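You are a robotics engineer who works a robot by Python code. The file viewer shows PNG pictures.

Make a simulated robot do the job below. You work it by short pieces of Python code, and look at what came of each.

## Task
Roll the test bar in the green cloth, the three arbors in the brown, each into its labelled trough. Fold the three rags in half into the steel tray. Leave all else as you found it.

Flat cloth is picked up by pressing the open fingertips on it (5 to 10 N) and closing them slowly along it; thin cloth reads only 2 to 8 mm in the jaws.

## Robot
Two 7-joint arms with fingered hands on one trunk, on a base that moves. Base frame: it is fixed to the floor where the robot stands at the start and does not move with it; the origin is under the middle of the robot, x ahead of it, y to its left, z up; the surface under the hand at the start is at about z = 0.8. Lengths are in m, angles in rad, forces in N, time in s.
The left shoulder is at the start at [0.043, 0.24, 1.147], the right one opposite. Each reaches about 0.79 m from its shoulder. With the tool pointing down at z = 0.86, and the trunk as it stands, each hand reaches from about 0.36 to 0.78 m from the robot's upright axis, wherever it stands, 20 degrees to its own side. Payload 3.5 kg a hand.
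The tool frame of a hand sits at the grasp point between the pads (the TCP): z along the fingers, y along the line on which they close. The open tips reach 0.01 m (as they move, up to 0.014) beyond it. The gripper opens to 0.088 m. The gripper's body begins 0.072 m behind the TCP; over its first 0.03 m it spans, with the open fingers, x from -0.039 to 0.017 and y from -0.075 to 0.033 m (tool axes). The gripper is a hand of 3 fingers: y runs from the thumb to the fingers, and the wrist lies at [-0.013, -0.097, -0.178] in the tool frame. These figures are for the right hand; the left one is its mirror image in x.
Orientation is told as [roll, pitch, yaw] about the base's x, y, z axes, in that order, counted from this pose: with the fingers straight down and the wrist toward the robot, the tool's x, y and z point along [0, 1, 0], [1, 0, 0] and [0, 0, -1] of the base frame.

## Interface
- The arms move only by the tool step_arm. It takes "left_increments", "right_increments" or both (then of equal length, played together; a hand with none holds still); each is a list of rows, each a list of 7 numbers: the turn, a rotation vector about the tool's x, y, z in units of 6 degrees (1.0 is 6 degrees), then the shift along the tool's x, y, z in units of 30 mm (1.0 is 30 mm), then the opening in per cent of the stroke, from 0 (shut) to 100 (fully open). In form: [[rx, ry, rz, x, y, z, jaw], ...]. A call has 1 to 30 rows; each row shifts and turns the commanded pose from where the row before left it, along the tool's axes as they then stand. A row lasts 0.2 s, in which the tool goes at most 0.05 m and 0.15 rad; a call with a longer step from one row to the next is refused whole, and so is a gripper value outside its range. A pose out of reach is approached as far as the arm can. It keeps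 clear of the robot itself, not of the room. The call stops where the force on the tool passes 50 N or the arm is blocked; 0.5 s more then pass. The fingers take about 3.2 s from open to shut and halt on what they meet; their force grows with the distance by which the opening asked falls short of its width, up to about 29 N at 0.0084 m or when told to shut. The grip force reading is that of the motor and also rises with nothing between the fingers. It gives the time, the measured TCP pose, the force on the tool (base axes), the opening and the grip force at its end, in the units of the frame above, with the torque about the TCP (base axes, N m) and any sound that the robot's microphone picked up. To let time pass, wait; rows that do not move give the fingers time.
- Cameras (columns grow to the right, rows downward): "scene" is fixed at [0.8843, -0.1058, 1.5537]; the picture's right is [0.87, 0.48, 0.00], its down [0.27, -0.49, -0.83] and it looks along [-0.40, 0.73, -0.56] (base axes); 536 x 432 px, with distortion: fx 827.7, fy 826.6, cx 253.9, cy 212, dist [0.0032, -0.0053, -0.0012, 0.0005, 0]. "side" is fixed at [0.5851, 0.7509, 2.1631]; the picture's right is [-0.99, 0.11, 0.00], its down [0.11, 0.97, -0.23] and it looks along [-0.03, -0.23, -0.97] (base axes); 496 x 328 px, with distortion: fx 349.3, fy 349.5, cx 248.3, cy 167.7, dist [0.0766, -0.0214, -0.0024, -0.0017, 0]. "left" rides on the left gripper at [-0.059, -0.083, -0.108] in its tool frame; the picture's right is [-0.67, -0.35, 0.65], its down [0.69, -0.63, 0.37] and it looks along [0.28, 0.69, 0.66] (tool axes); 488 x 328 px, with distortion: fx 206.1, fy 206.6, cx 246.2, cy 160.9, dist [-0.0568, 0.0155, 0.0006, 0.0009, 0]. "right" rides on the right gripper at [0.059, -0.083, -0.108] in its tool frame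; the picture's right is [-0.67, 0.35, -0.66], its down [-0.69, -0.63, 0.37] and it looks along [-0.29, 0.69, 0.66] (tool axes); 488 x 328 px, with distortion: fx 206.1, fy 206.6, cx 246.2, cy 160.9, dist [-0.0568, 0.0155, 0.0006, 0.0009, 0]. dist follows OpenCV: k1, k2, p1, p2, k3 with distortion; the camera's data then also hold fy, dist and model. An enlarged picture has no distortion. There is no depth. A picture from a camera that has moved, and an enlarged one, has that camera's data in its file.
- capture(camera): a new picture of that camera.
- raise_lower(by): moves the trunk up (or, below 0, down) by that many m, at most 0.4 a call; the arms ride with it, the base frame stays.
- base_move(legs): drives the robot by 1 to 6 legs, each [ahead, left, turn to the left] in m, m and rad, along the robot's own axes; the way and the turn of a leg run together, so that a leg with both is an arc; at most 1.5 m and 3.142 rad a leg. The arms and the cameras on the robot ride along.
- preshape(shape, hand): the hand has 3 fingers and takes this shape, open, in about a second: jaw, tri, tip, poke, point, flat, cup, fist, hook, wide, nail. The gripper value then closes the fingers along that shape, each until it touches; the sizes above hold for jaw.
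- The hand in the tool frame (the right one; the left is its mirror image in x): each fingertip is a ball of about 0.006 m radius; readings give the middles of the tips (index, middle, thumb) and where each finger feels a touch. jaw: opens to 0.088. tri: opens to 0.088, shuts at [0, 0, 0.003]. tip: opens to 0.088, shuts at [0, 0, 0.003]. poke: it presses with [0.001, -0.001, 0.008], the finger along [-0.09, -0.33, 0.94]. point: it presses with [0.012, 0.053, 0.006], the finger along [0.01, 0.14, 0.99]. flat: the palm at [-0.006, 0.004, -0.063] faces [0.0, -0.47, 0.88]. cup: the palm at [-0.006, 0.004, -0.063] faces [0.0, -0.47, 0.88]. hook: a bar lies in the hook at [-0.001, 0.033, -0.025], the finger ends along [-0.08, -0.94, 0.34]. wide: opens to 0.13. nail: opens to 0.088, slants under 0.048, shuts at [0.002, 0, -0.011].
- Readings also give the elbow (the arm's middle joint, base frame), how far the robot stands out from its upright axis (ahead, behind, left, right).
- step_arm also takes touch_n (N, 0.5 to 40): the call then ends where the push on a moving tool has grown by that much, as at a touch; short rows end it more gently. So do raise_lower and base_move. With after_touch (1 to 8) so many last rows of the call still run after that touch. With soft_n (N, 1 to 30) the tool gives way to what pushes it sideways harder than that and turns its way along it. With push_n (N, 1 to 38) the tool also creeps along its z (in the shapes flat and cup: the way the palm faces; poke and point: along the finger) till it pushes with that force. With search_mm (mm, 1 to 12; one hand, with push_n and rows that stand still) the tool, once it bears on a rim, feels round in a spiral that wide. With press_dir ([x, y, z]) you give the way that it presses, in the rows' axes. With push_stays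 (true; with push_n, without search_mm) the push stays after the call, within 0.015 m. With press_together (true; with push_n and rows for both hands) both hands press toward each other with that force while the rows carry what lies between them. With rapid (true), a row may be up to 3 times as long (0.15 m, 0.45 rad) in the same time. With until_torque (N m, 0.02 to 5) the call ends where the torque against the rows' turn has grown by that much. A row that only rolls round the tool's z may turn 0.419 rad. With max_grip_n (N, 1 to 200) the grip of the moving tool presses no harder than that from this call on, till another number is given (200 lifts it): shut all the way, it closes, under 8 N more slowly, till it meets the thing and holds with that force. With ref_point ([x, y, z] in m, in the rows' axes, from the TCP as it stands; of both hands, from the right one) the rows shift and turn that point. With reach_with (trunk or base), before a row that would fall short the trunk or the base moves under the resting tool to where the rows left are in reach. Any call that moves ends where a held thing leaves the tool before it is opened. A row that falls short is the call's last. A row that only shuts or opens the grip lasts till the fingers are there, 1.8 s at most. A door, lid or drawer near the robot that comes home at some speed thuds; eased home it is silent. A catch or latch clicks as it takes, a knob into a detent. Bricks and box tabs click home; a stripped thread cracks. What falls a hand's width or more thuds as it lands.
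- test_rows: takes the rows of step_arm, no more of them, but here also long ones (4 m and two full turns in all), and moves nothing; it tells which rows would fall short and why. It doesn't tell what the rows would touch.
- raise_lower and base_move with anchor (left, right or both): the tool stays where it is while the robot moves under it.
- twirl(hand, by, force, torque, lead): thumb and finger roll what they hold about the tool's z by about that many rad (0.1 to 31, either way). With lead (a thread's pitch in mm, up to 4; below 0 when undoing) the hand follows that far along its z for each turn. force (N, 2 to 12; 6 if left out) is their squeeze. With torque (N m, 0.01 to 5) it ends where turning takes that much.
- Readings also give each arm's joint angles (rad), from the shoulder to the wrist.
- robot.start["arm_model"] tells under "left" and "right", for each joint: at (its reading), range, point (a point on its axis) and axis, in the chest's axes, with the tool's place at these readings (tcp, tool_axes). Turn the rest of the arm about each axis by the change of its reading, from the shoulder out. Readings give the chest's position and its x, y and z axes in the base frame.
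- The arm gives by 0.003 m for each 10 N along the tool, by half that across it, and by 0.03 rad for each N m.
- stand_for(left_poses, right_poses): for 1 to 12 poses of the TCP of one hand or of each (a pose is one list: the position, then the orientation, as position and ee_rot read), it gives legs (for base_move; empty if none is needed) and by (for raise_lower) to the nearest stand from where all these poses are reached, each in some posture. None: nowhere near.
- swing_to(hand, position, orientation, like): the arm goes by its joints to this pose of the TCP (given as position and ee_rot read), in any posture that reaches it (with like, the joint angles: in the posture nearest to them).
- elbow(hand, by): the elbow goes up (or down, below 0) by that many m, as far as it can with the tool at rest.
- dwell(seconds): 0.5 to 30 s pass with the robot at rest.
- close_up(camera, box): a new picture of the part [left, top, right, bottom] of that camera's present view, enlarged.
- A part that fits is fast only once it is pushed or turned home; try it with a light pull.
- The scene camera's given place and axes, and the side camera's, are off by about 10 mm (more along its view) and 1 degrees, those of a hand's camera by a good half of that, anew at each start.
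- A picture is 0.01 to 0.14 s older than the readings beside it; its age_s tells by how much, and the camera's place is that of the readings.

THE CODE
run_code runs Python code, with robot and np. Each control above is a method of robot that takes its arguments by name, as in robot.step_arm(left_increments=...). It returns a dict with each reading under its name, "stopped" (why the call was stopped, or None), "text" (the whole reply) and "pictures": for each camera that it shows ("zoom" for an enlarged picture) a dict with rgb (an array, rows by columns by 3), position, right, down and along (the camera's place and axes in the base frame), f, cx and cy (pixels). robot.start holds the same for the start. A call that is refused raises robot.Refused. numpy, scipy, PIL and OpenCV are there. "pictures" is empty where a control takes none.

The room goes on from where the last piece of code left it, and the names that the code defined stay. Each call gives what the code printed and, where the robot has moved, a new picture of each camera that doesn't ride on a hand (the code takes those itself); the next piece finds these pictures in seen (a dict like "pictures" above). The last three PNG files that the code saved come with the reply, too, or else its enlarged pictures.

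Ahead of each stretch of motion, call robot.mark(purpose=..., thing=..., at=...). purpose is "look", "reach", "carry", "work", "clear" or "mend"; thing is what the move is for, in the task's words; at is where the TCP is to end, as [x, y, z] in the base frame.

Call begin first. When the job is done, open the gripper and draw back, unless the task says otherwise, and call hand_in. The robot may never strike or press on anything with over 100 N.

Request:
begin()

```text
The code runs in /workdir/runs/start0.
clock: 0.0
left_position: [0.3445, 0.4429, 1.0401]
left_ee_rot: [0.0, 0.0, 0.0]
left_ft_force: [0.0, 0.0, 0.0]
left_ft_torque: [0.0, 0.0, 0.0]
left_gripper_width: 0.0877
left_gripper_force: 0.1
left_shape: jaw
left_fingertips: [[-0.0051, 0.0493, 0.0017], [0.009, 0.0506, 0.0031], [-0.0002, -0.0505, 0.0008]]
left_joint angles: [-0.454, 1.325, 0.951, 2.26, 1.915, -1.628, 0.885]
left_elbow: [-0.007, 0.536, 1.109]
right_position: [0.5123, 0.0347, 1.0466]
right_ee_rot: [0.0, 0.002, 0.0]
right_ft_force: [0.0, 0.0, 0.0]
right_ft_torque: [0.0, 0.0, 0.0]
right_gripper_width: 0.0877
right_gripper_force: 0.1
right_shape: jaw
right_fingertips: [[0.0043, 0.049, 0.0018], [-0.0089, 0.0504, 0.0032], [-0.0004, -0.0503, 0.0012]]
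right_joint angles: [1.946, 0.611, -1.431, 1.721, -2.457, 1.707, -2.08]
right_elbow: [0.362, -0.261, 1.254]
trunk travel left (down, up): [-0.225, 0.229]
robot x, y, heading: [-0.0008, -0.0024, 0.001]
stands out: [0.58, 0.23, 0.6, 0.32]
chest position: [0.0149, 0.0019, 1.1482]
chest axes: [[0.9899, -0.0002, -0.1418], [0.0, 1.0, -0.0017], [0.1418, 0.0017, 0.9899]]
at 0 s; pictures: scene, side
```

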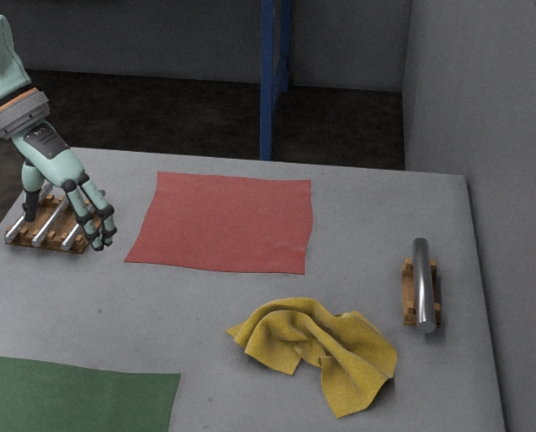

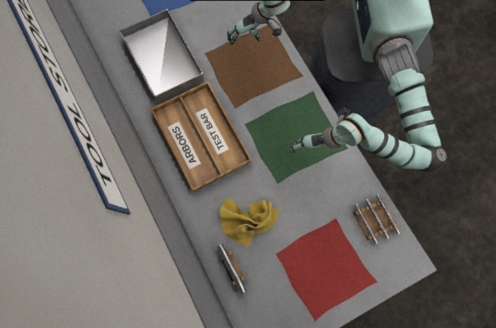

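```python
from PIL import Image
import cv2, json
print(robot.start.keys())
for k,v in robot.start['pictures'].items():
    print(k,{a:b for a,b in v.items() if a!='rgb'})
print(robot.start['arm_model'])
def save(pic,name,s=1):
    im=Image.fromarray(np.asarray(pic['rgb']).astype('uint8'))
    if s!=1: im=im.resize((int(im.width*s),int(im.height*s)),Image.LANCZOS)
    im.save(name)
r=robot.capture(camera='left'); L0=r['pictures']['left']; save(L0,'l.png',2)
r=robot.capture(camera='right'); R0=r['pictures']['right']; save(R0,'r.png',2)
print({a:b for a,b in R0.items() if a!='rgb'})
S0=robot.start['pictures']['side']; save(S0,'s.png',3)
print(r['text'])
```

```text
dict_keys(['stopped', 'text', 'clock', 'left_position', 'left_ee_rot', 'left_ft_force', 'left_ft_torque', 'left_gripper_width', 'left_gripper_force', 'left_shape', 'left_fingertips', 'left_joint angles', 'left_elbow', 'right_position', 'right_ee_rot', 'right_ft_force', 'right_ft_torque', 'right_gripper_width', 'right_gripper_force', 'right_shape', 'right_fingertips', 'right_joint angles', 'right_elbow', 'trunk travel left (down, up)', 'robot x, y, heading', 'stands out', 'chest position', 'chest axes', 'pictures', 'arm_model'])
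scene {'position': array([ 0.8843, -0.1058,  1.5537]), 'right': array([0.8748, 0.4845, 0.    ]), 'down': array([ 0.2701, -0.4877, -0.8302]), 'along': array([-0.4022,  0.7263, -0.5575]), 'f': 827.7, 'cx': 253.9, 'cy': 212.0, 'fy': 826.6, 'dist': array([ 0.0032, -0.0053, -0.0012,  0.0005,  0.    ]), 'model': 'radial', 'age_s': 0.082}
right {'position': array([0.4284, 0.0937, 1.1547]), 'right': array([ 0.3497, -0.6698,  0.6551]), 'down': array([-0.6306, -0.6854, -0.364 ]), 'along': array([ 0.6928, -0.2858, -0.6621]), 'f': 206.1, 'cx': 246.2, 'cy': 160.9, 'fy': 206.6, 'dist': array([-0.0568,  0.0155,  0.0006,  0.0009,  0.    ]), 'model': 'radial', 'age_s': 0.026}
left {'position': array([0.2607, 0.384 , 1.1482]), 'right': array([-0.3505, -0.6699, -0.6546]), 'down': array([-0.6293,  0.6861, -0.3652]), 'along': array([ 0.6936,  0.2839, -0.662 ]), 'f': 206.1, 'cx': 246.2, 'cy': 160.9, 'fy': 206.6, 'dist': array([-0.0568,  0.0155,  0.0006,  0.0009,  0.    ]), 'model': 'radial', 'age_s': 0.035}
side {'position': array([0.5851, 0.7509, 2.1631]), 'right': array([-0.9935,  0.1138,  0.    ]), 'down': array([ 0.1108,  0.9676, -0.2269]), 'along': array([-0.0258, -0.2254, -0.9739]), 'f': 349.3, 'cx': 248.3, 'cy': 167.7, 'fy': 349.5, 'dist': array([ 0.0766, -0.0214, -0.0024, -0.0017,  0.    ]), 'model': 'radial', 'age_s': 0.113}
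{'left': {'at': [-0.45379, 1.32488, 0.95086, 2.26038, 1.9155, -1.62822, 0.88523], 'range': [[-1.15192, 2.96706], [-0.40143, 2.56563], [-2.56563, 2.56563], [0.03491, 2.51327], [-2.86234, 2.86234], [-2.86234, 2.86234], [-3.00197, 3.00197]], 'point': [[0.0371, 0.1711, 0.0012], [0.0283, 0.2379, 0.0032], [0.0078, 0.3241, -0.0142], [-0.0163, 0.5338, -0.0408], [0.0654, 0.5256, 0.009], [0.2173, 0.4516, 0.1049], [0.2564, 0.4517, 0.0662]], 'axis': [[0.0009, -0.9548, -0.2971], [0.8998, 0.1304, -0.4164], [0.2274, -0.9547, 0.1922], [0.516, -0.0493, -0.8552], [-0.7818, 0.3808, -0.4937], [-0.8273, -0.5476, -0.1254], [-0.7102, -0.0017, 0.704]], 'slides': [False, False, False, False, False, False, False], 'tcp': [0.3387, 0.4393, -0.0572], 'tool_axes': [[0.0004, 1.0, 0.0027], [0.9896, -0.0007, 0.1436], [0.1436, 0.0027, -0.9896]]}, 'right': {'at': [1.94622, 0.61156, -1.431, 1.72055, -2.45742, 1.70763, -2.08061], 'range': [[-1.15192, 2.96706], [-0.40143, 2.56563], [-2.56563, 2.56563], [0.03491, 2.51327], [-2.86234, 2.86234], [-2.86234, 2.86234], [-3.00197, 3.00197]], 'point': [[0.0372, -0.1749, 0.0006], [0.0556, -0.2343, 0.0266], [0.1356, -0.2515, 0.065], [0.3287, -0.2636, 0.1534], [0.3638, -0.1743, 0.1554], [0.3826, 0.018, 0.1342], [0.4217, 0.0181, 0.0955]], 'axis': [[-0.0005, -0.9558, 0.2939], [0.3688, -0.2734, -0.8884], [0.8846, -0.1903, 0.4258], [-0.405, 0.1393, 0.9036], [0.0968, 0.9893, -0.1092], [-0.1774, 0.425, -0.8877], [0.7099, 0.0023, -0.7043]], 'slides': [False, False, False, False, False, False, False], 'tcp': [0.504, 0.0312, -0.0279], 'tool_axes': [[-0.0005, 1.0, 0.0027], [0.9897, 0.0001, 0.1432], [0.1432, 0.0028, -0.9897]]}}
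{'position': array([0.4284, 0.0937, 1.1547]), 'right': array([ 0.3497, -0.6698,  0.6551]), 'down': array([-0.6306, -0.6854, -0.364 ]), 'along': array([ 0.6928, -0.2858, -0.6621]), 'f': 206.1, 'cx': 246.2, 'cy': 160.9, 'fy': 206.6, 'dist': array([-0.0568,  0.0155,  0.0006,  0.0009,  0.    ]), 'model': 'radial', 'age_s': 0.026}
taken
at 0 s; pictures: l.png, r.png, s.png
```

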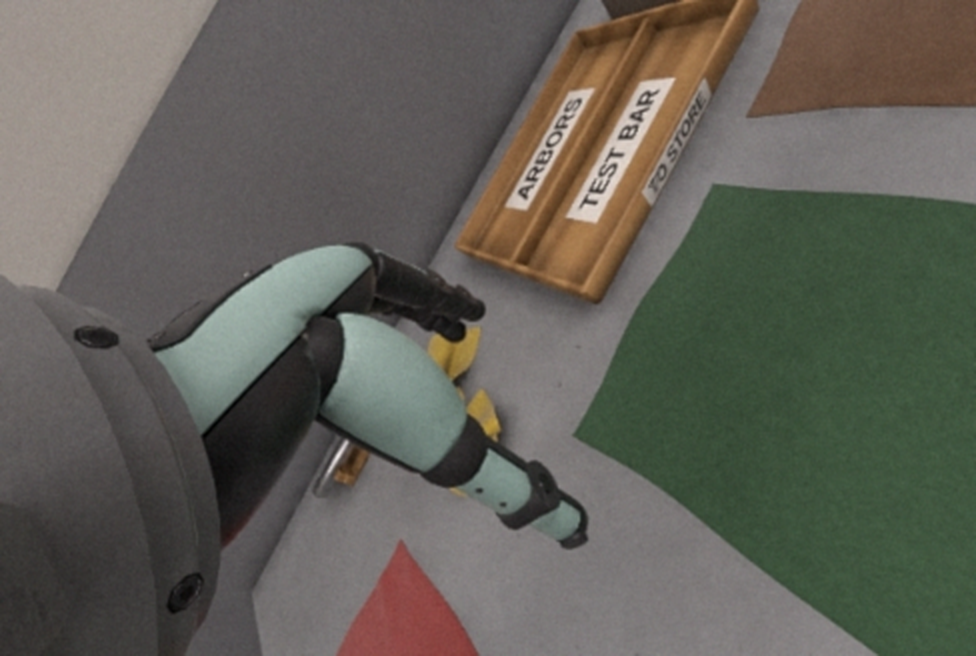

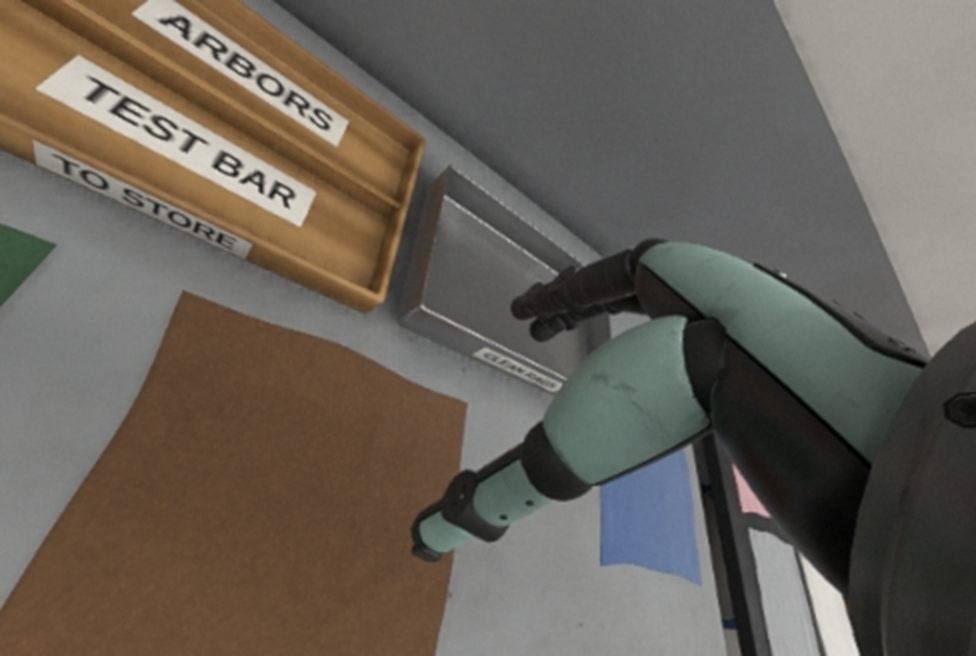

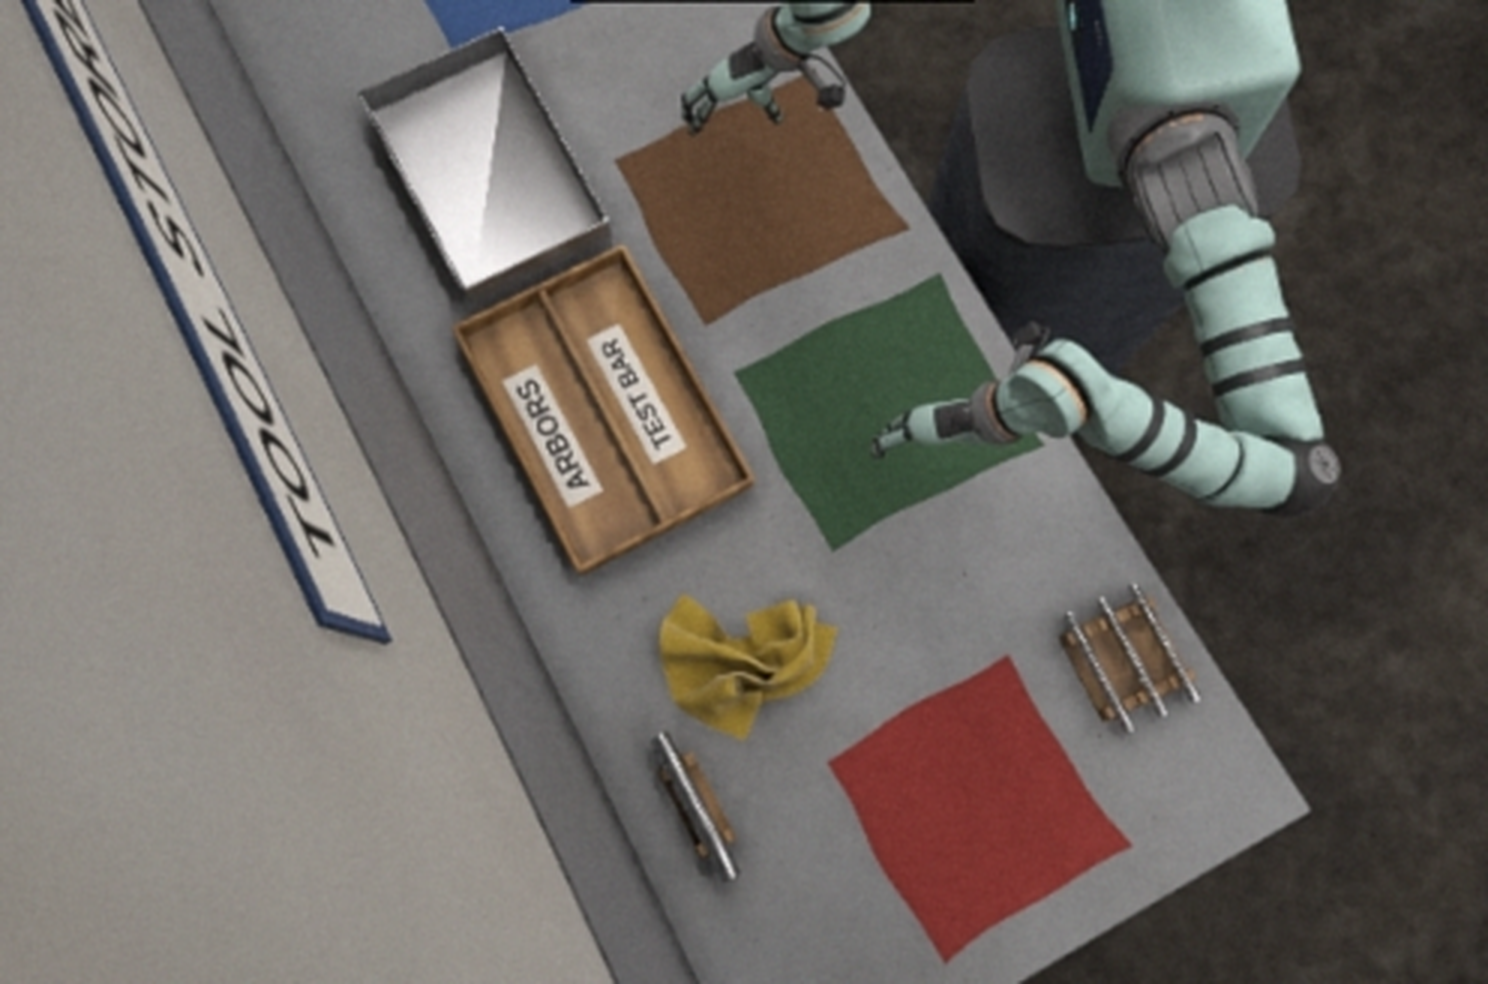

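```python
def K_of(p): return np.array([[p['f'],0,p['cx']],[0,p.get('fy',p['f']),p['cy']],[0,0,1.]])
def D_of(p):
    d=p.get('dist'); return np.zeros(5) if d is None else np.array(d,float)
def Rc_of(p):
    R=np.array([p['right'],p['down'],p['along']],float)
    u,s,vt=np.linalg.svd(R); return u@vt
def proj(p,X):
    X=np.atleast_2d(np.array(X,float)); Xc=(X-np.array(p['position']))@Rc_of(p).T
    x=Xc[:,0]/Xc[:,2]; y=Xc[:,1]/Xc[:,2]; k1,k2,p1,p2,k3=D_of(p)
    r2=x*x+y*y; rad=1+k1*r2+k2*r2*r2+k3*r2**3
    xd=x*rad+2*p1*x*y+p2*(r2+2*x*x); yd=y*rad+p1*(r2+2*y*y)+2*p2*x*y
    K=K_of(p); uv=np.stack([K[0,0]*xd+K[0,2],K[1,1]*yd+K[1,2]],1)
    uv[(Xc[:,2]<=0.01)|(r2>3.2)]=-1e4
    return uv
def ray(p,uv):
    uv=np.atleast_2d(np.array(uv,float))
    n=cv2.undistortPointsIter(uv.reshape(-1,1,2),K_of(p),D_of(p),None,None,(3,50,1e-9)).reshape(-1,2)
    d=np.c_[n,np.ones(len(n))]@Rc_of(p)
    return d/np.linalg.norm(d,axis=1)[:,None]
def onz(p,uv,z=0.8):
    d=ray(p,uv); o=np.array(p['position']); t=(z-o[2])/d[:,2]
    return o+d*t[:,None]
def tri(obs):
    A=np.zeros((3,3));b=np.zeros(3)
    for p,uv in obs:
        d=ray(p,uv)[0]; M=np.eye(3)-np.outer(d,d); A+=M; b+=M@np.array(p['position'])
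    X=np.linalg.solve(A,b)
    return X,[np.round(proj(p,X)[0]-np.array(uv),1) for p,uv in obs]
np.set_printoptions(precision=4,suppress=True,linewidth=160)
SC0=robot.start['pictures']['scene']
pts={'brownNW':(616,160),'brownSW':(706,324),'brownSE':(908,228),'greenNW':(736,373),'greenSW':(834,550),'greenNE':(940,274),'greenSE':(1042,446),
'redNW':(829,763),'redNE':(1008,656),'redSE':(1131,846),'redSW':(946,962),'corner':(1310,810),'edge1':(935,215),'edge2':(1020,983),'back1':(693,980),'back2':(215,3)}
for k,v in pts.items():
    print(k,onz(S0,(np.array(v)+0.5)/3-0.5)[0])
for k,v,w in [('redNE',(1008,656),(125,261)),('redSE',(1131,846),(158,171.5)),('redSW',(946,962),(311,180)),('redNW',(829,763),(304.5,273.5)),('greenSW',(834,550),(180.5,374))]:
    print(k,tri([(S0,(np.array(v)+0.5)/3-0.5),(SC0,w)]),onz(SC0,w))
z=robot.close_up(camera='scene',box=[200,270,420,432])['pictures']['zoom']; save(z,'a.png')
print({a:b for a,b in z.items() if a!='rgb'},z['rgb'].shape)
z=robot.close_up(camera='right',box=[280,180,440,328])['pictures']['zoom']; save(z,'b.png')
z=robot.close_up(camera='side',box=[90,0,230,100])['pictures']['zoom']; save(z,'c.png')
```

```text
brownNW [ 0.6758 -0.0867  0.8   ]
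brownSW [0.5747 0.1746 0.8   ]
brownSE [0.276  0.0645 0.8   ]
greenNW [0.5414 0.2504 0.8   ]
greenSW [0.4403 0.5106 0.8   ]
greenNE [0.2417 0.1387 0.8   ]
greenSE [0.1438 0.4013 0.8   ]
redNW [0.483  0.7798 0.8   ]
redNE [0.2367 0.6732 0.8   ]
redSE [0.1287 0.917  0.8   ]
redSW [0.3745 1.0226 0.8   ]
corner [-0.0947  0.8975  0.8   ]
edge1 [0.2353 0.0494 0.8   ]
edge2 [0.291  1.0543 0.8   ]
back1 [0.6777 1.0082 0.8   ]
back2 [ 1.2266 -0.3894  0.8   ]
redNE (array([0.2336, 0.6719, 0.7954]), [array([ 0.5, -0.3]), array([1.4, 0.3])]) [[0.2353 0.6667 0.8   ]]
redSE (array([0.1245, 0.9172, 0.7921]), [array([ 0.4, -0.3]), array([0.9, 0.2])]) [[0.1307 0.9063 0.8   ]]
redSW (array([0.373 , 1.0243, 0.7911]), [array([ 0., -0.]), array([0.1, 0. ])]) [[0.3788 1.0111 0.8   ]]
redNW (array([0.4813, 0.7795, 0.7921]), [array([ 0.3, -0.2]), array([0.8, 0.1])]) [[0.4843 0.77   0.8   ]]
greenSW (array([0.4389, 0.5098, 0.7997]), [array([ 0.3, -0.2]), array([1.2, 0.2])]) [[0.4376 0.5091 0.8   ]]
{'position': array([ 0.8843, -0.1058,  1.5537]), 'right': array([0.8748, 0.4845, 0.    ]), 'down': array([ 0.2701, -0.4877, -0.8302]), 'along': array([-0.4022,  0.7263, -0.5575]), 'f': 2016.1, 'cx': 131.3, 'cy': -122.4, 'age_s': 0.082} (434, 536, 3)
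at 0 s; pictures: a.png, b.png, c.png
```

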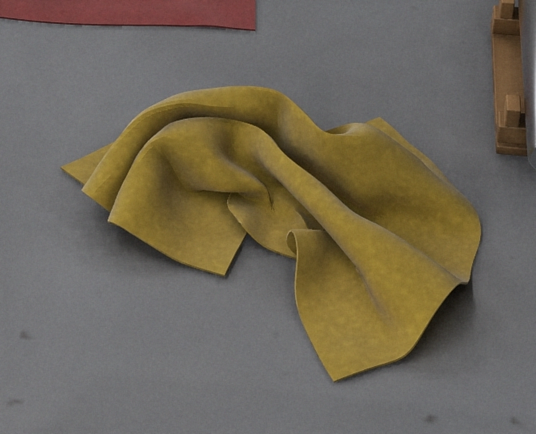

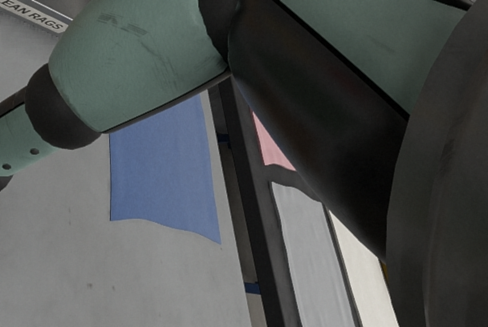

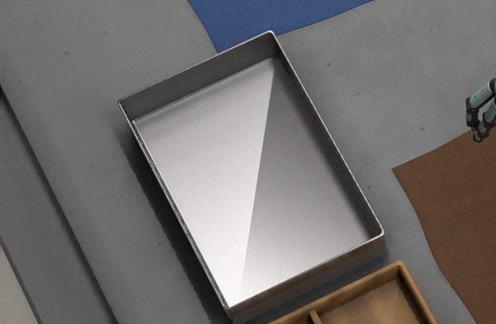

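```python
TH=0.371
U=np.array([np.cos(TH),np.sin(TH),0]);V=np.array([-np.sin(TH),np.cos(TH),0]);Z=np.array([0,0,1.])
RB=np.array([U,V,Z]).T   # bench->base
def B(u,v,z): return RB@np.array([u,v,z],float)
def toB(X): return np.array(X,float)@RB
def ortho(p,u0,u1,v0,v1,z=0.8,res=0.0015,grid=0.1,name=None):
    # picture: up = +u, left = +v
    us=np.arange(u1,u0,-res); vs=np.arange(v1,v0,-res)
    UU,VV=np.meshgrid(us,vs,indexing='ij')
    X=np.c_[UU.ravel(),VV.ravel(),np.full(UU.size,z)]@RB.T
    uv=proj(p,X).astype(np.float32)
    im=cv2.remap(np.asarray(p['rgb']).astype('uint8'),uv[:,0].reshape(UU.shape),uv[:,1].reshape(UU.shape),cv2.INTER_CUBIC)
    im=np.ascontiguousarray(im)
    if grid:
        ov=im.copy()
        for u in np.arange(np.ceil(u0/grid)*grid,u1,grid):
            r=int(round((u1-u)/res)); cv2.line(ov,(0,r),(im.shape[1],r),(0,255,255),1); cv2.putText(im,'%.2f'%u,(2,r-2),0,0.4,(255,255,0),1);cv2.putText(ov,'%.2f'%u,(2,r-2),0,0.4,(255,255,0),1)
        for v in np.arange(np.ceil(v0/grid)*grid,v1,grid):
            c=int(round((v1-v)/res)); cv2.line(ov,(c,0),(c,im.shape[0]),(0,255,255),1); cv2.putText(im,'%.2f'%v,(c+2,12),0,0.4,(255,255,0),1);cv2.putText(ov,'%.2f'%v,(c+2,12),0,0.4,(255,255,0),1)
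        im=cv2.addWeighted(im,0.7,ov,0.3,0)
    if name: Image.fromarray(im).save(name)
    return im
ortho(S0,0.1,1.1,-0.9,1.0,name='a.png',res=0.0013)
ortho(R0,0.1,1.1,-1.5,0.4,name='b.png',res=0.0015)
ortho(SC0,0.1,1.1,0.1,1.0,name='c.png',res=0.001)
for k,v in pts.items():
    print(k,toB(onz(S0,(np.array(v)+0.5)/3-0.5)[0]))
```

```text
brownNW [ 0.5984 -0.3258  0.8   ]
brownSW [ 0.5989 -0.0456  0.8   ]
brownSE [ 0.2806 -0.0399  0.8   ]
greenNW [0.5954 0.0371 0.8   ]
greenSW [0.5955 0.3162 0.8   ]
greenNE [0.2755 0.0416 0.8   ]
greenSE [0.2796 0.3219 0.8   ]
redNW [0.7328 0.5516 0.8   ]
redNE [0.4647 0.5416 0.8   ]
redSE [0.4524 0.8079 0.8   ]
redSW [0.7198 0.8172 0.8   ]
corner [0.2371 0.8708 0.8   ]
edge1 [ 0.2372 -0.0392  0.8   ]
edge2 [0.6535 0.8771 0.8   ]
back1 [0.9971 0.6939 0.8   ]
back2 [ 1.0019 -0.8076  0.8   ]
at 0 s; pictures: a.png, b.png, c.png
```

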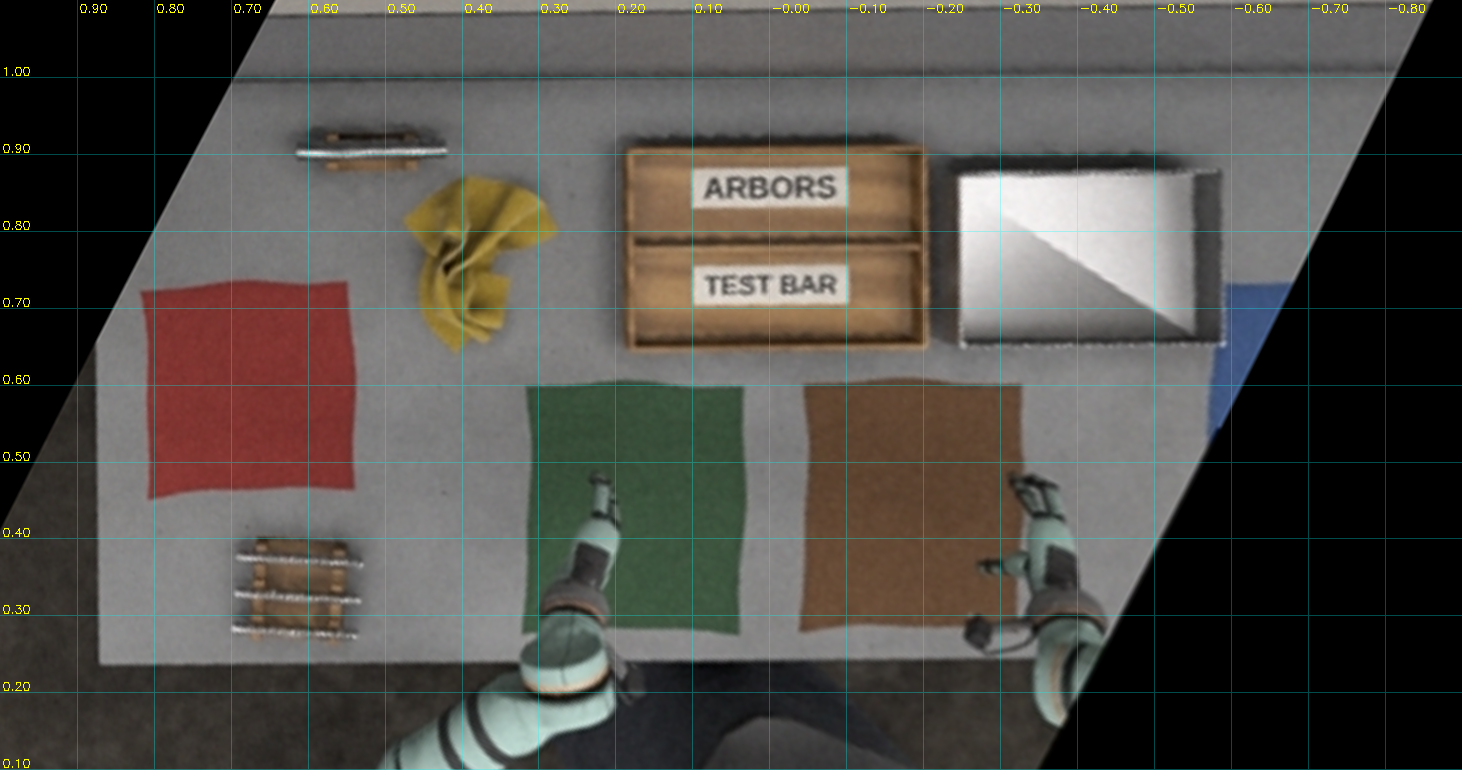

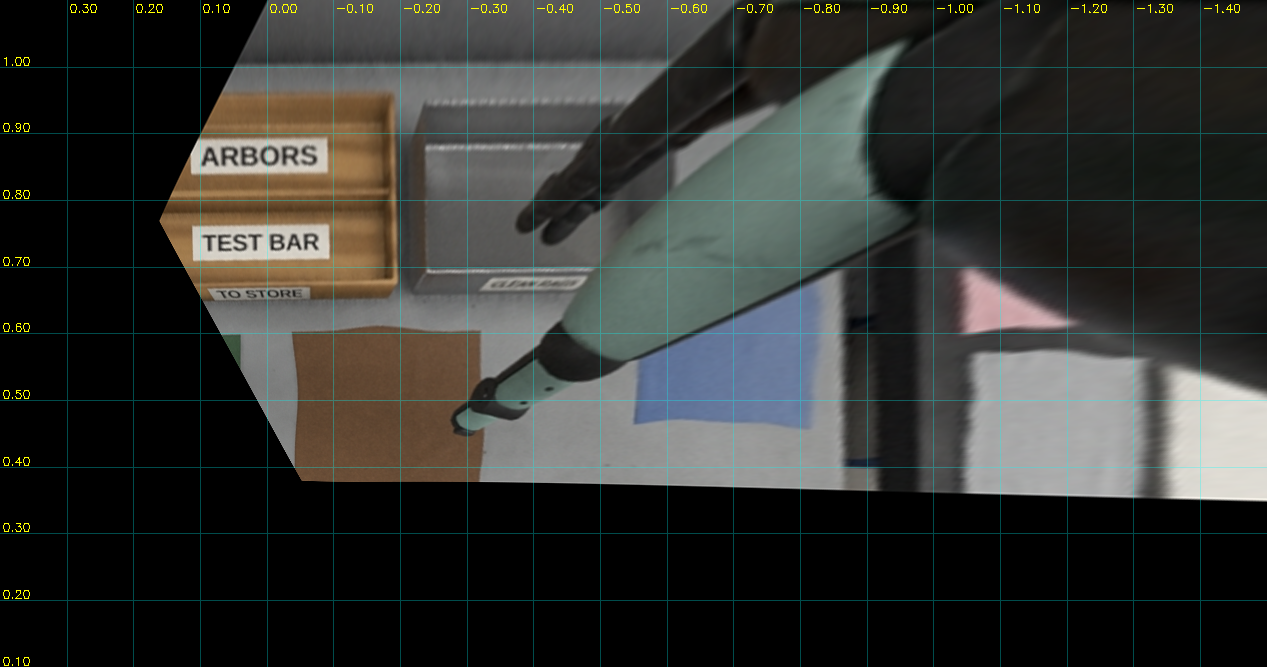

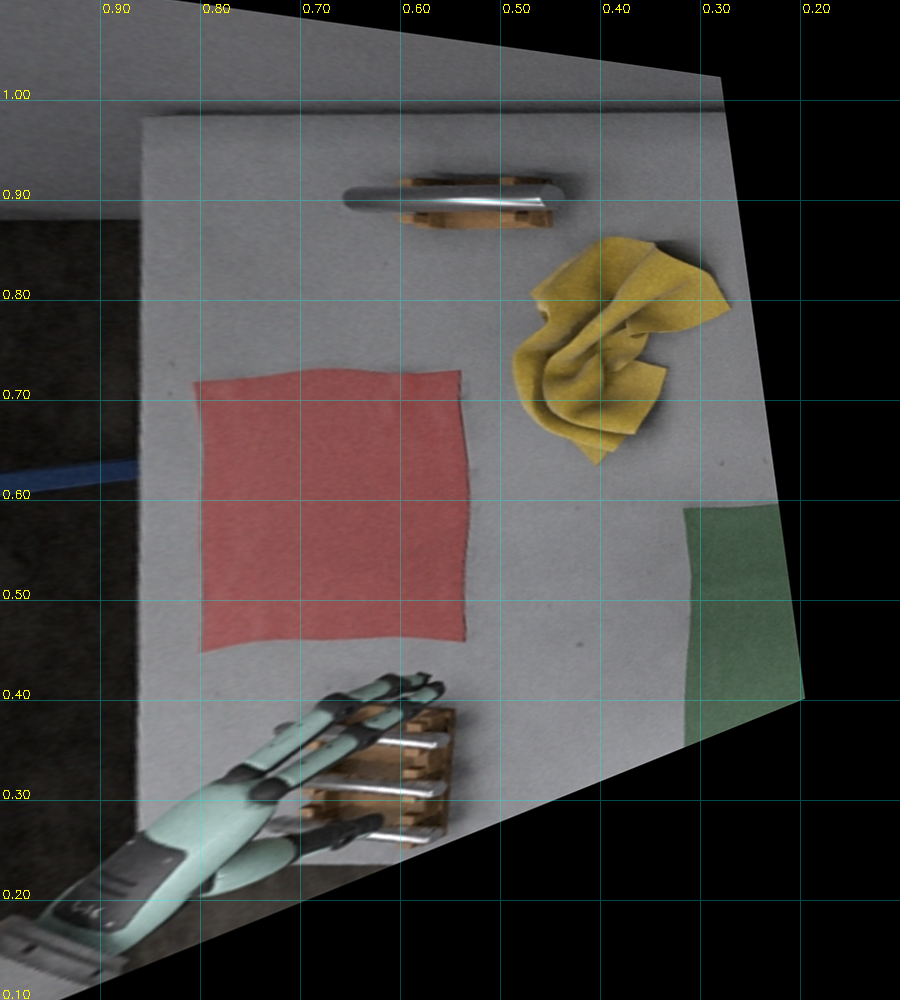

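```python
import time
z=robot.close_up(camera='side',box=[290,0,450,140])['pictures']['zoom']; save(z,'a.png',2)
ZB=robot.close_up(camera='scene',box=[370,225,480,345])['pictures']['zoom']; save(ZB,'b.png',2)
ZA=robot.close_up(camera='scene',box=[0,165,125,265])['pictures']['zoom']; save(ZA,'c.png',2)
def pose(u,v,z,r=0,p=0,y=0): return list(B(u,v,z))+[r,p,y+TH]
print(robot.stand_for(left_poses=[pose(0.9,0.52,0.83)]))
print(robot.stand_for(left_poses=[pose(0.9,0.52,0.83,0,-0.4)]))
print(robot.stand_for(left_poses=[pose(0.9,0.52,0.83),pose(0.35,0.18,0.82)]))
help(robot)
```

```text
{'stopped': None, 'text': 'legs: [[0.0, 0.3, 0.0], [0.0, 0.0, -0.262]]\nby: -0.1', 'legs': [[0.0, 0.3, 0.0], [0.0, 0.0, -0.262]], 'by': -0.1, 'pictures': {}}
{'stopped': None, 'text': 'legs: [[0.0, 0.3, 0.0]]\nby: -0.1', 'legs': [[0.0, 0.3, 0.0]], 'by': -0.1, 'pictures': {}}
{'stopped': None, 'text': 'legs: [[-0.075, 0.45, 0.0], [0.0, 0.0, -0.524]]\nby: -0.1', 'legs': [[-0.075, 0.45, 0.0], [0.0, 0.0, -0.524]], 'by': -0.1, 'pictures': {}}
Help on Robot in module __main__ object:

class Robot(builtins.object)
 |  Methods defined here:
 |
 |  __getattr__(self, name)
 |
 |  __init__(self)
 |      Initialize self.  See help(type(self)) for accurate signature.
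 |
 |  ----------------------------------------------------------------------
 |  Data descriptors defined here:
 |
 |  __dict__
 |      dictionary for instance variables
 |
 |  __weakref__
 |      list of weak references to the object
 |
 |  ----------------------------------------------------------------------
 |  Data and other attributes defined here:
 |
 |  Refused = <class '__main__.Refused'>
at 0 s; pictures: scene, side, a.png, b.png, c.png
```

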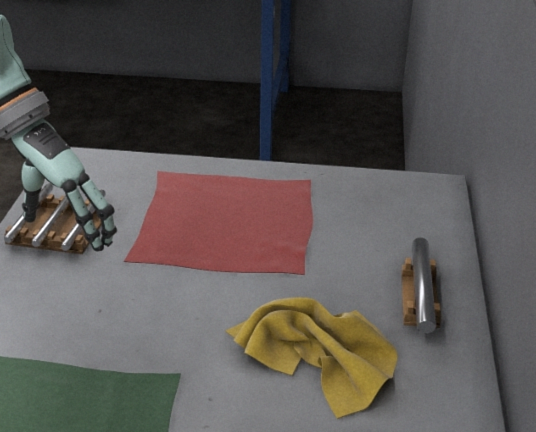

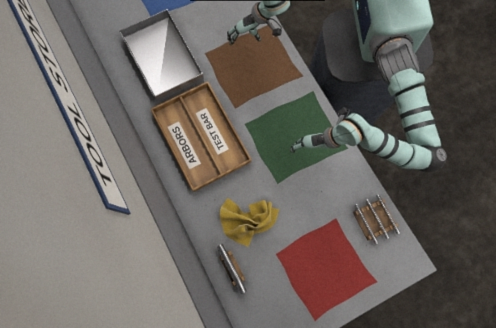

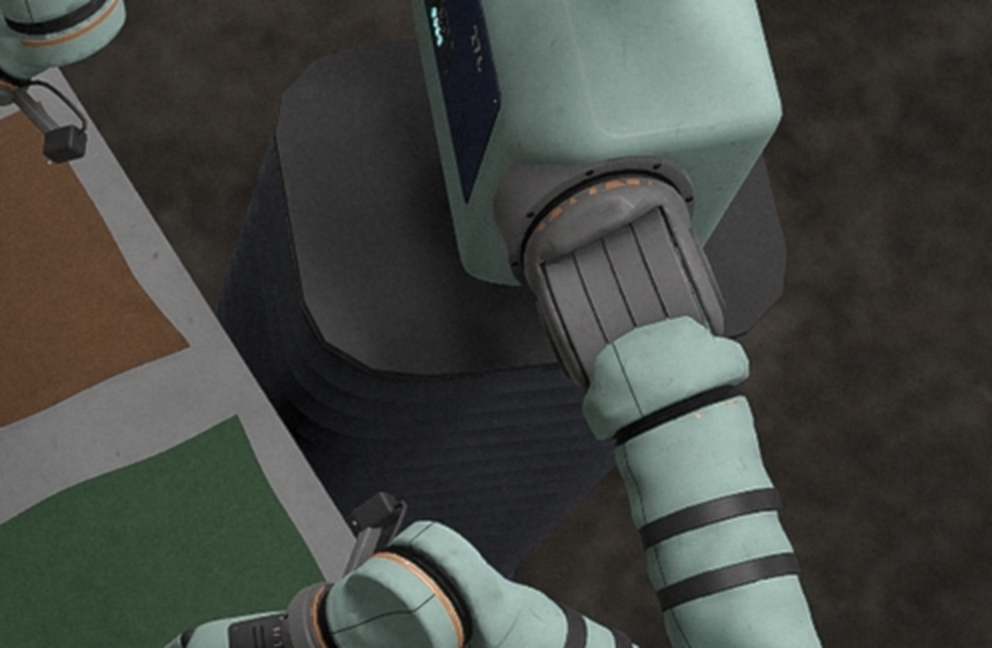

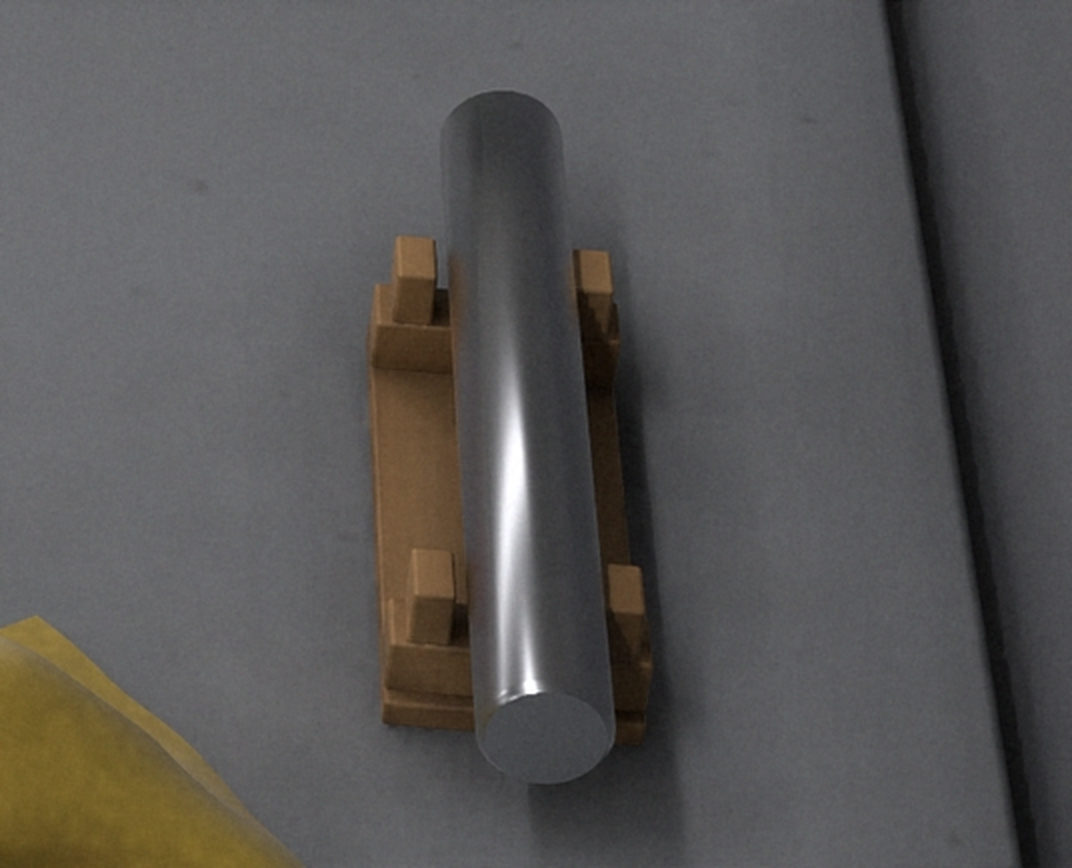

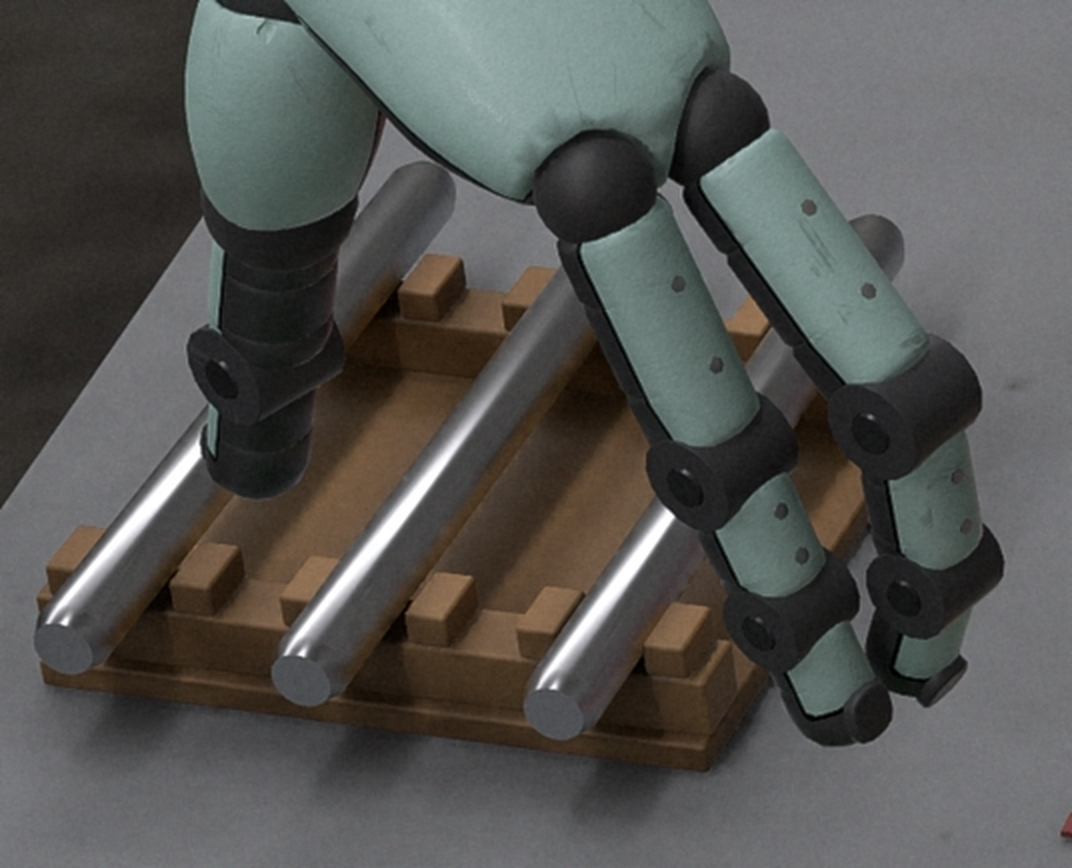

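```python
from scipy.spatial.transform import Rotation as Rot, Slerp
from scipy.optimize import least_squares
AM=robot.start['arm_model']
R0T=np.array([[0,1,0],[1,0,0],[0,0,-1.]]).T
def Rrpy(rpy): return Rot.from_euler('xyz',rpy).as_matrix()@R0T
def rpyR(R): return Rot.from_matrix(R@R0T.T).as_euler('xyz')
def rod(a,t):
    K=np.array([[0,-a[2],a[1]],[a[2],0,-a[0]],[-a[1],a[0],0]]); return np.eye(3)+np.sin(t)*K+(1-np.cos(t))*K@K
MOD={}
for h in AM:
    m=AM[h]; ax=np.array(m['axis']); ax/=np.linalg.norm(ax,axis=1)[:,None]
    T=np.array(m['tool_axes']).T; u_,s_,v_=np.linalg.svd(T)
    MOD[h]=dict(q0=np.array(m['at']),rng=np.array(m['range']),pt=np.array(m['point']),ax=ax,tcp=np.array(m['tcp']),R=u_@v_)
def fk(h,q,full=False):
    m=MOD[h]; R=np.eye(3); t=np.zeros(3); P=[];A=[]
    for i in range(7):
        P.append(R@m['pt'][i]+t); A.append(R@m['ax'][i])
        Ri=rod(m['ax'][i],q[i]-m['q0'][i]); ti=m['pt'][i]-Ri@m['pt'][i]
        t=R@ti+t; R=R@Ri
    p=R@m['tcp']+t; Rt=R@m['R']
    return (p,Rt,np.array(P),np.array(A)) if full else (p,Rt)
def ik(h,p,R,q,it=60,mid=0.02):
    m=MOD[h]; q=np.array(q,float); lo=m['rng'][:,0]+0.04; hi=m['rng'][:,1]-0.04
    for k in range(it):
        pp,RR,P,A=fk(h,q,True)
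        e=np.r_[p-pp,0.3*Rot.from_matrix(R@RR.T).as_rotvec()]
        J=np.r_[np.cross(A,pp-P).T,0.3*A.T]
        if np.linalg.norm(e)<2e-4 and k>5: break
        Ji=J.T@np.linalg.inv(J@J.T+1e-4*np.eye(6))
        g=-((q-(lo+hi)/2)/((hi-lo)/2))**5
        dq=Ji@e+mid*(np.eye(7)-Ji@J)@g*5
        n=np.abs(dq).max()
        if n>0.3: dq*=0.3/n
        q=np.clip(q+dq,lo,hi)
    pp,RR=fk(h,q); return q,np.linalg.norm(np.r_[p-pp,0.3*Rot.from_matrix(R@RR.T).as_rotvec()])
st=robot.start
C=np.array(st['chest position']);CA=np.array(st['chest axes']).T
for h in ['left','right']:
    p,R,P,A=fk(h,st[h+'_joint angles'],True); print(h,C+CA@p,rpyR(CA@R)); print(C+P@CA.T)
    print('wrist pts in tool',(P[4:]-p)@R, A[4:]@R)
    p,R,P,A=fk(h,np.zeros(7),True); print('zero',P,A,p)
```

```text
left [0.3421 0.4412 1.0428] [ 0.0013 -0.002  -0.0003]
[[ 0.0518  0.173   1.1438]
 [ 0.0434  0.2398  1.147 ]
 [ 0.0206  0.326   1.1325]
 [-0.007   0.5356  1.1093]
 [ 0.0809  0.5275  1.147 ]
 [ 0.2449  0.4537  1.2205]
 [ 0.2781  0.4538  1.1766]]
wrist pts in tool [[ 0.0864 -0.261  -0.1046]
 [ 0.0127 -0.0969 -0.1778]
 [ 0.0127 -0.0637 -0.1339]] [[ 0.379  -0.845   0.3772]
 [-0.5484 -0.8362  0.0038]
 [-0.     -0.6017 -0.7987]]
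zero [[ 0.0371  0.1711  0.0012]
 [ 0.037   0.2385  0.0013]
 [ 0.0373  0.2386 -0.089 ]
 [ 0.0667  0.239  -0.2997]
 [ 0.038   0.2392 -0.3914]
 [ 0.0384  0.2395 -0.5857]
 [ 0.0386  0.2396 -0.6407]] [[ 0.0009 -0.9548 -0.2971]
 [ 1.      0.0002  0.0024]
 [-0.0023 -0.0017  1.    ]
 [ 0.0002 -1.     -0.0016]
 [-0.0023 -0.0016  1.    ]
 [-0.0009 -0.8667  0.4987]
 [-0.0022 -0.0017  1.    ]] [ 0.0092  0.2271 -0.7861]
right [0.5095 0.0333 1.0488] [ 0.0014 -0.0008  0.001 ]
[[ 0.0518 -0.173   1.1438]
 [ 0.0737 -0.2324  1.167 ]
 [ 0.1584 -0.2495  1.1937]
 [ 0.3621 -0.2614  1.2538]
 [ 0.397  -0.172   1.2506]
 [ 0.4125  0.0202  1.2266]
 [ 0.4456  0.0203  1.1827]]
wrist pts in tool [[-0.2049 -0.1125 -0.2022]
 [-0.0127 -0.0969 -0.1778]
 [-0.0127 -0.0638 -0.1339]] [[ 0.9889  0.0803  0.1253]
 [ 0.4222 -0.3028  0.8544]
 [ 0.      0.6017  0.7987]]
zero [[ 0.0372 -0.1749  0.0006]
 [ 0.0373 -0.2423  0.0005]
 [ 0.0374 -0.2421 -0.0898]
 [ 0.0667 -0.2418 -0.3005]
 [ 0.038  -0.2417 -0.3921]
 [ 0.0385 -0.2413 -0.5865]
 [ 0.0386 -0.2411 -0.6415]] [[-0.0005 -0.9558  0.2939]
 [-1.     -0.0002 -0.0023]
 [ 0.0023  0.0016 -1.    ]
 [ 0.0002 -1.     -0.0016]
 [ 0.0023  0.0017 -1.    ]
 [ 0.0013 -0.8651 -0.5016]
 [ 0.0023  0.0016 -1.    ]] [ 0.0093 -0.2282 -0.7869]
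at 0 s; pictures: none, as the robot has not moved
```

```python
ZS1=robot.close_up(camera='side',box=[140,70,260,200])['pictures']['zoom']; save(ZS1,'a.png',3)
ZS2=robot.close_up(camera='side',box=[200,180,300,300])['pictures']['zoom']; save(ZS2,'b.png',3)
ZS3=robot.close_up(camera='side',box=[330,185,420,255])['pictures']['zoom']; save(ZS3,'c.png',2)
print(ZS1['rgb'].shape,ZS2['rgb'].shape,ZS3['rgb'].shape)
```

```text
(324, 496, 3) (324, 496, 3) (324, 496, 3)
at 0 s; pictures: a.png, b.png, c.png
```

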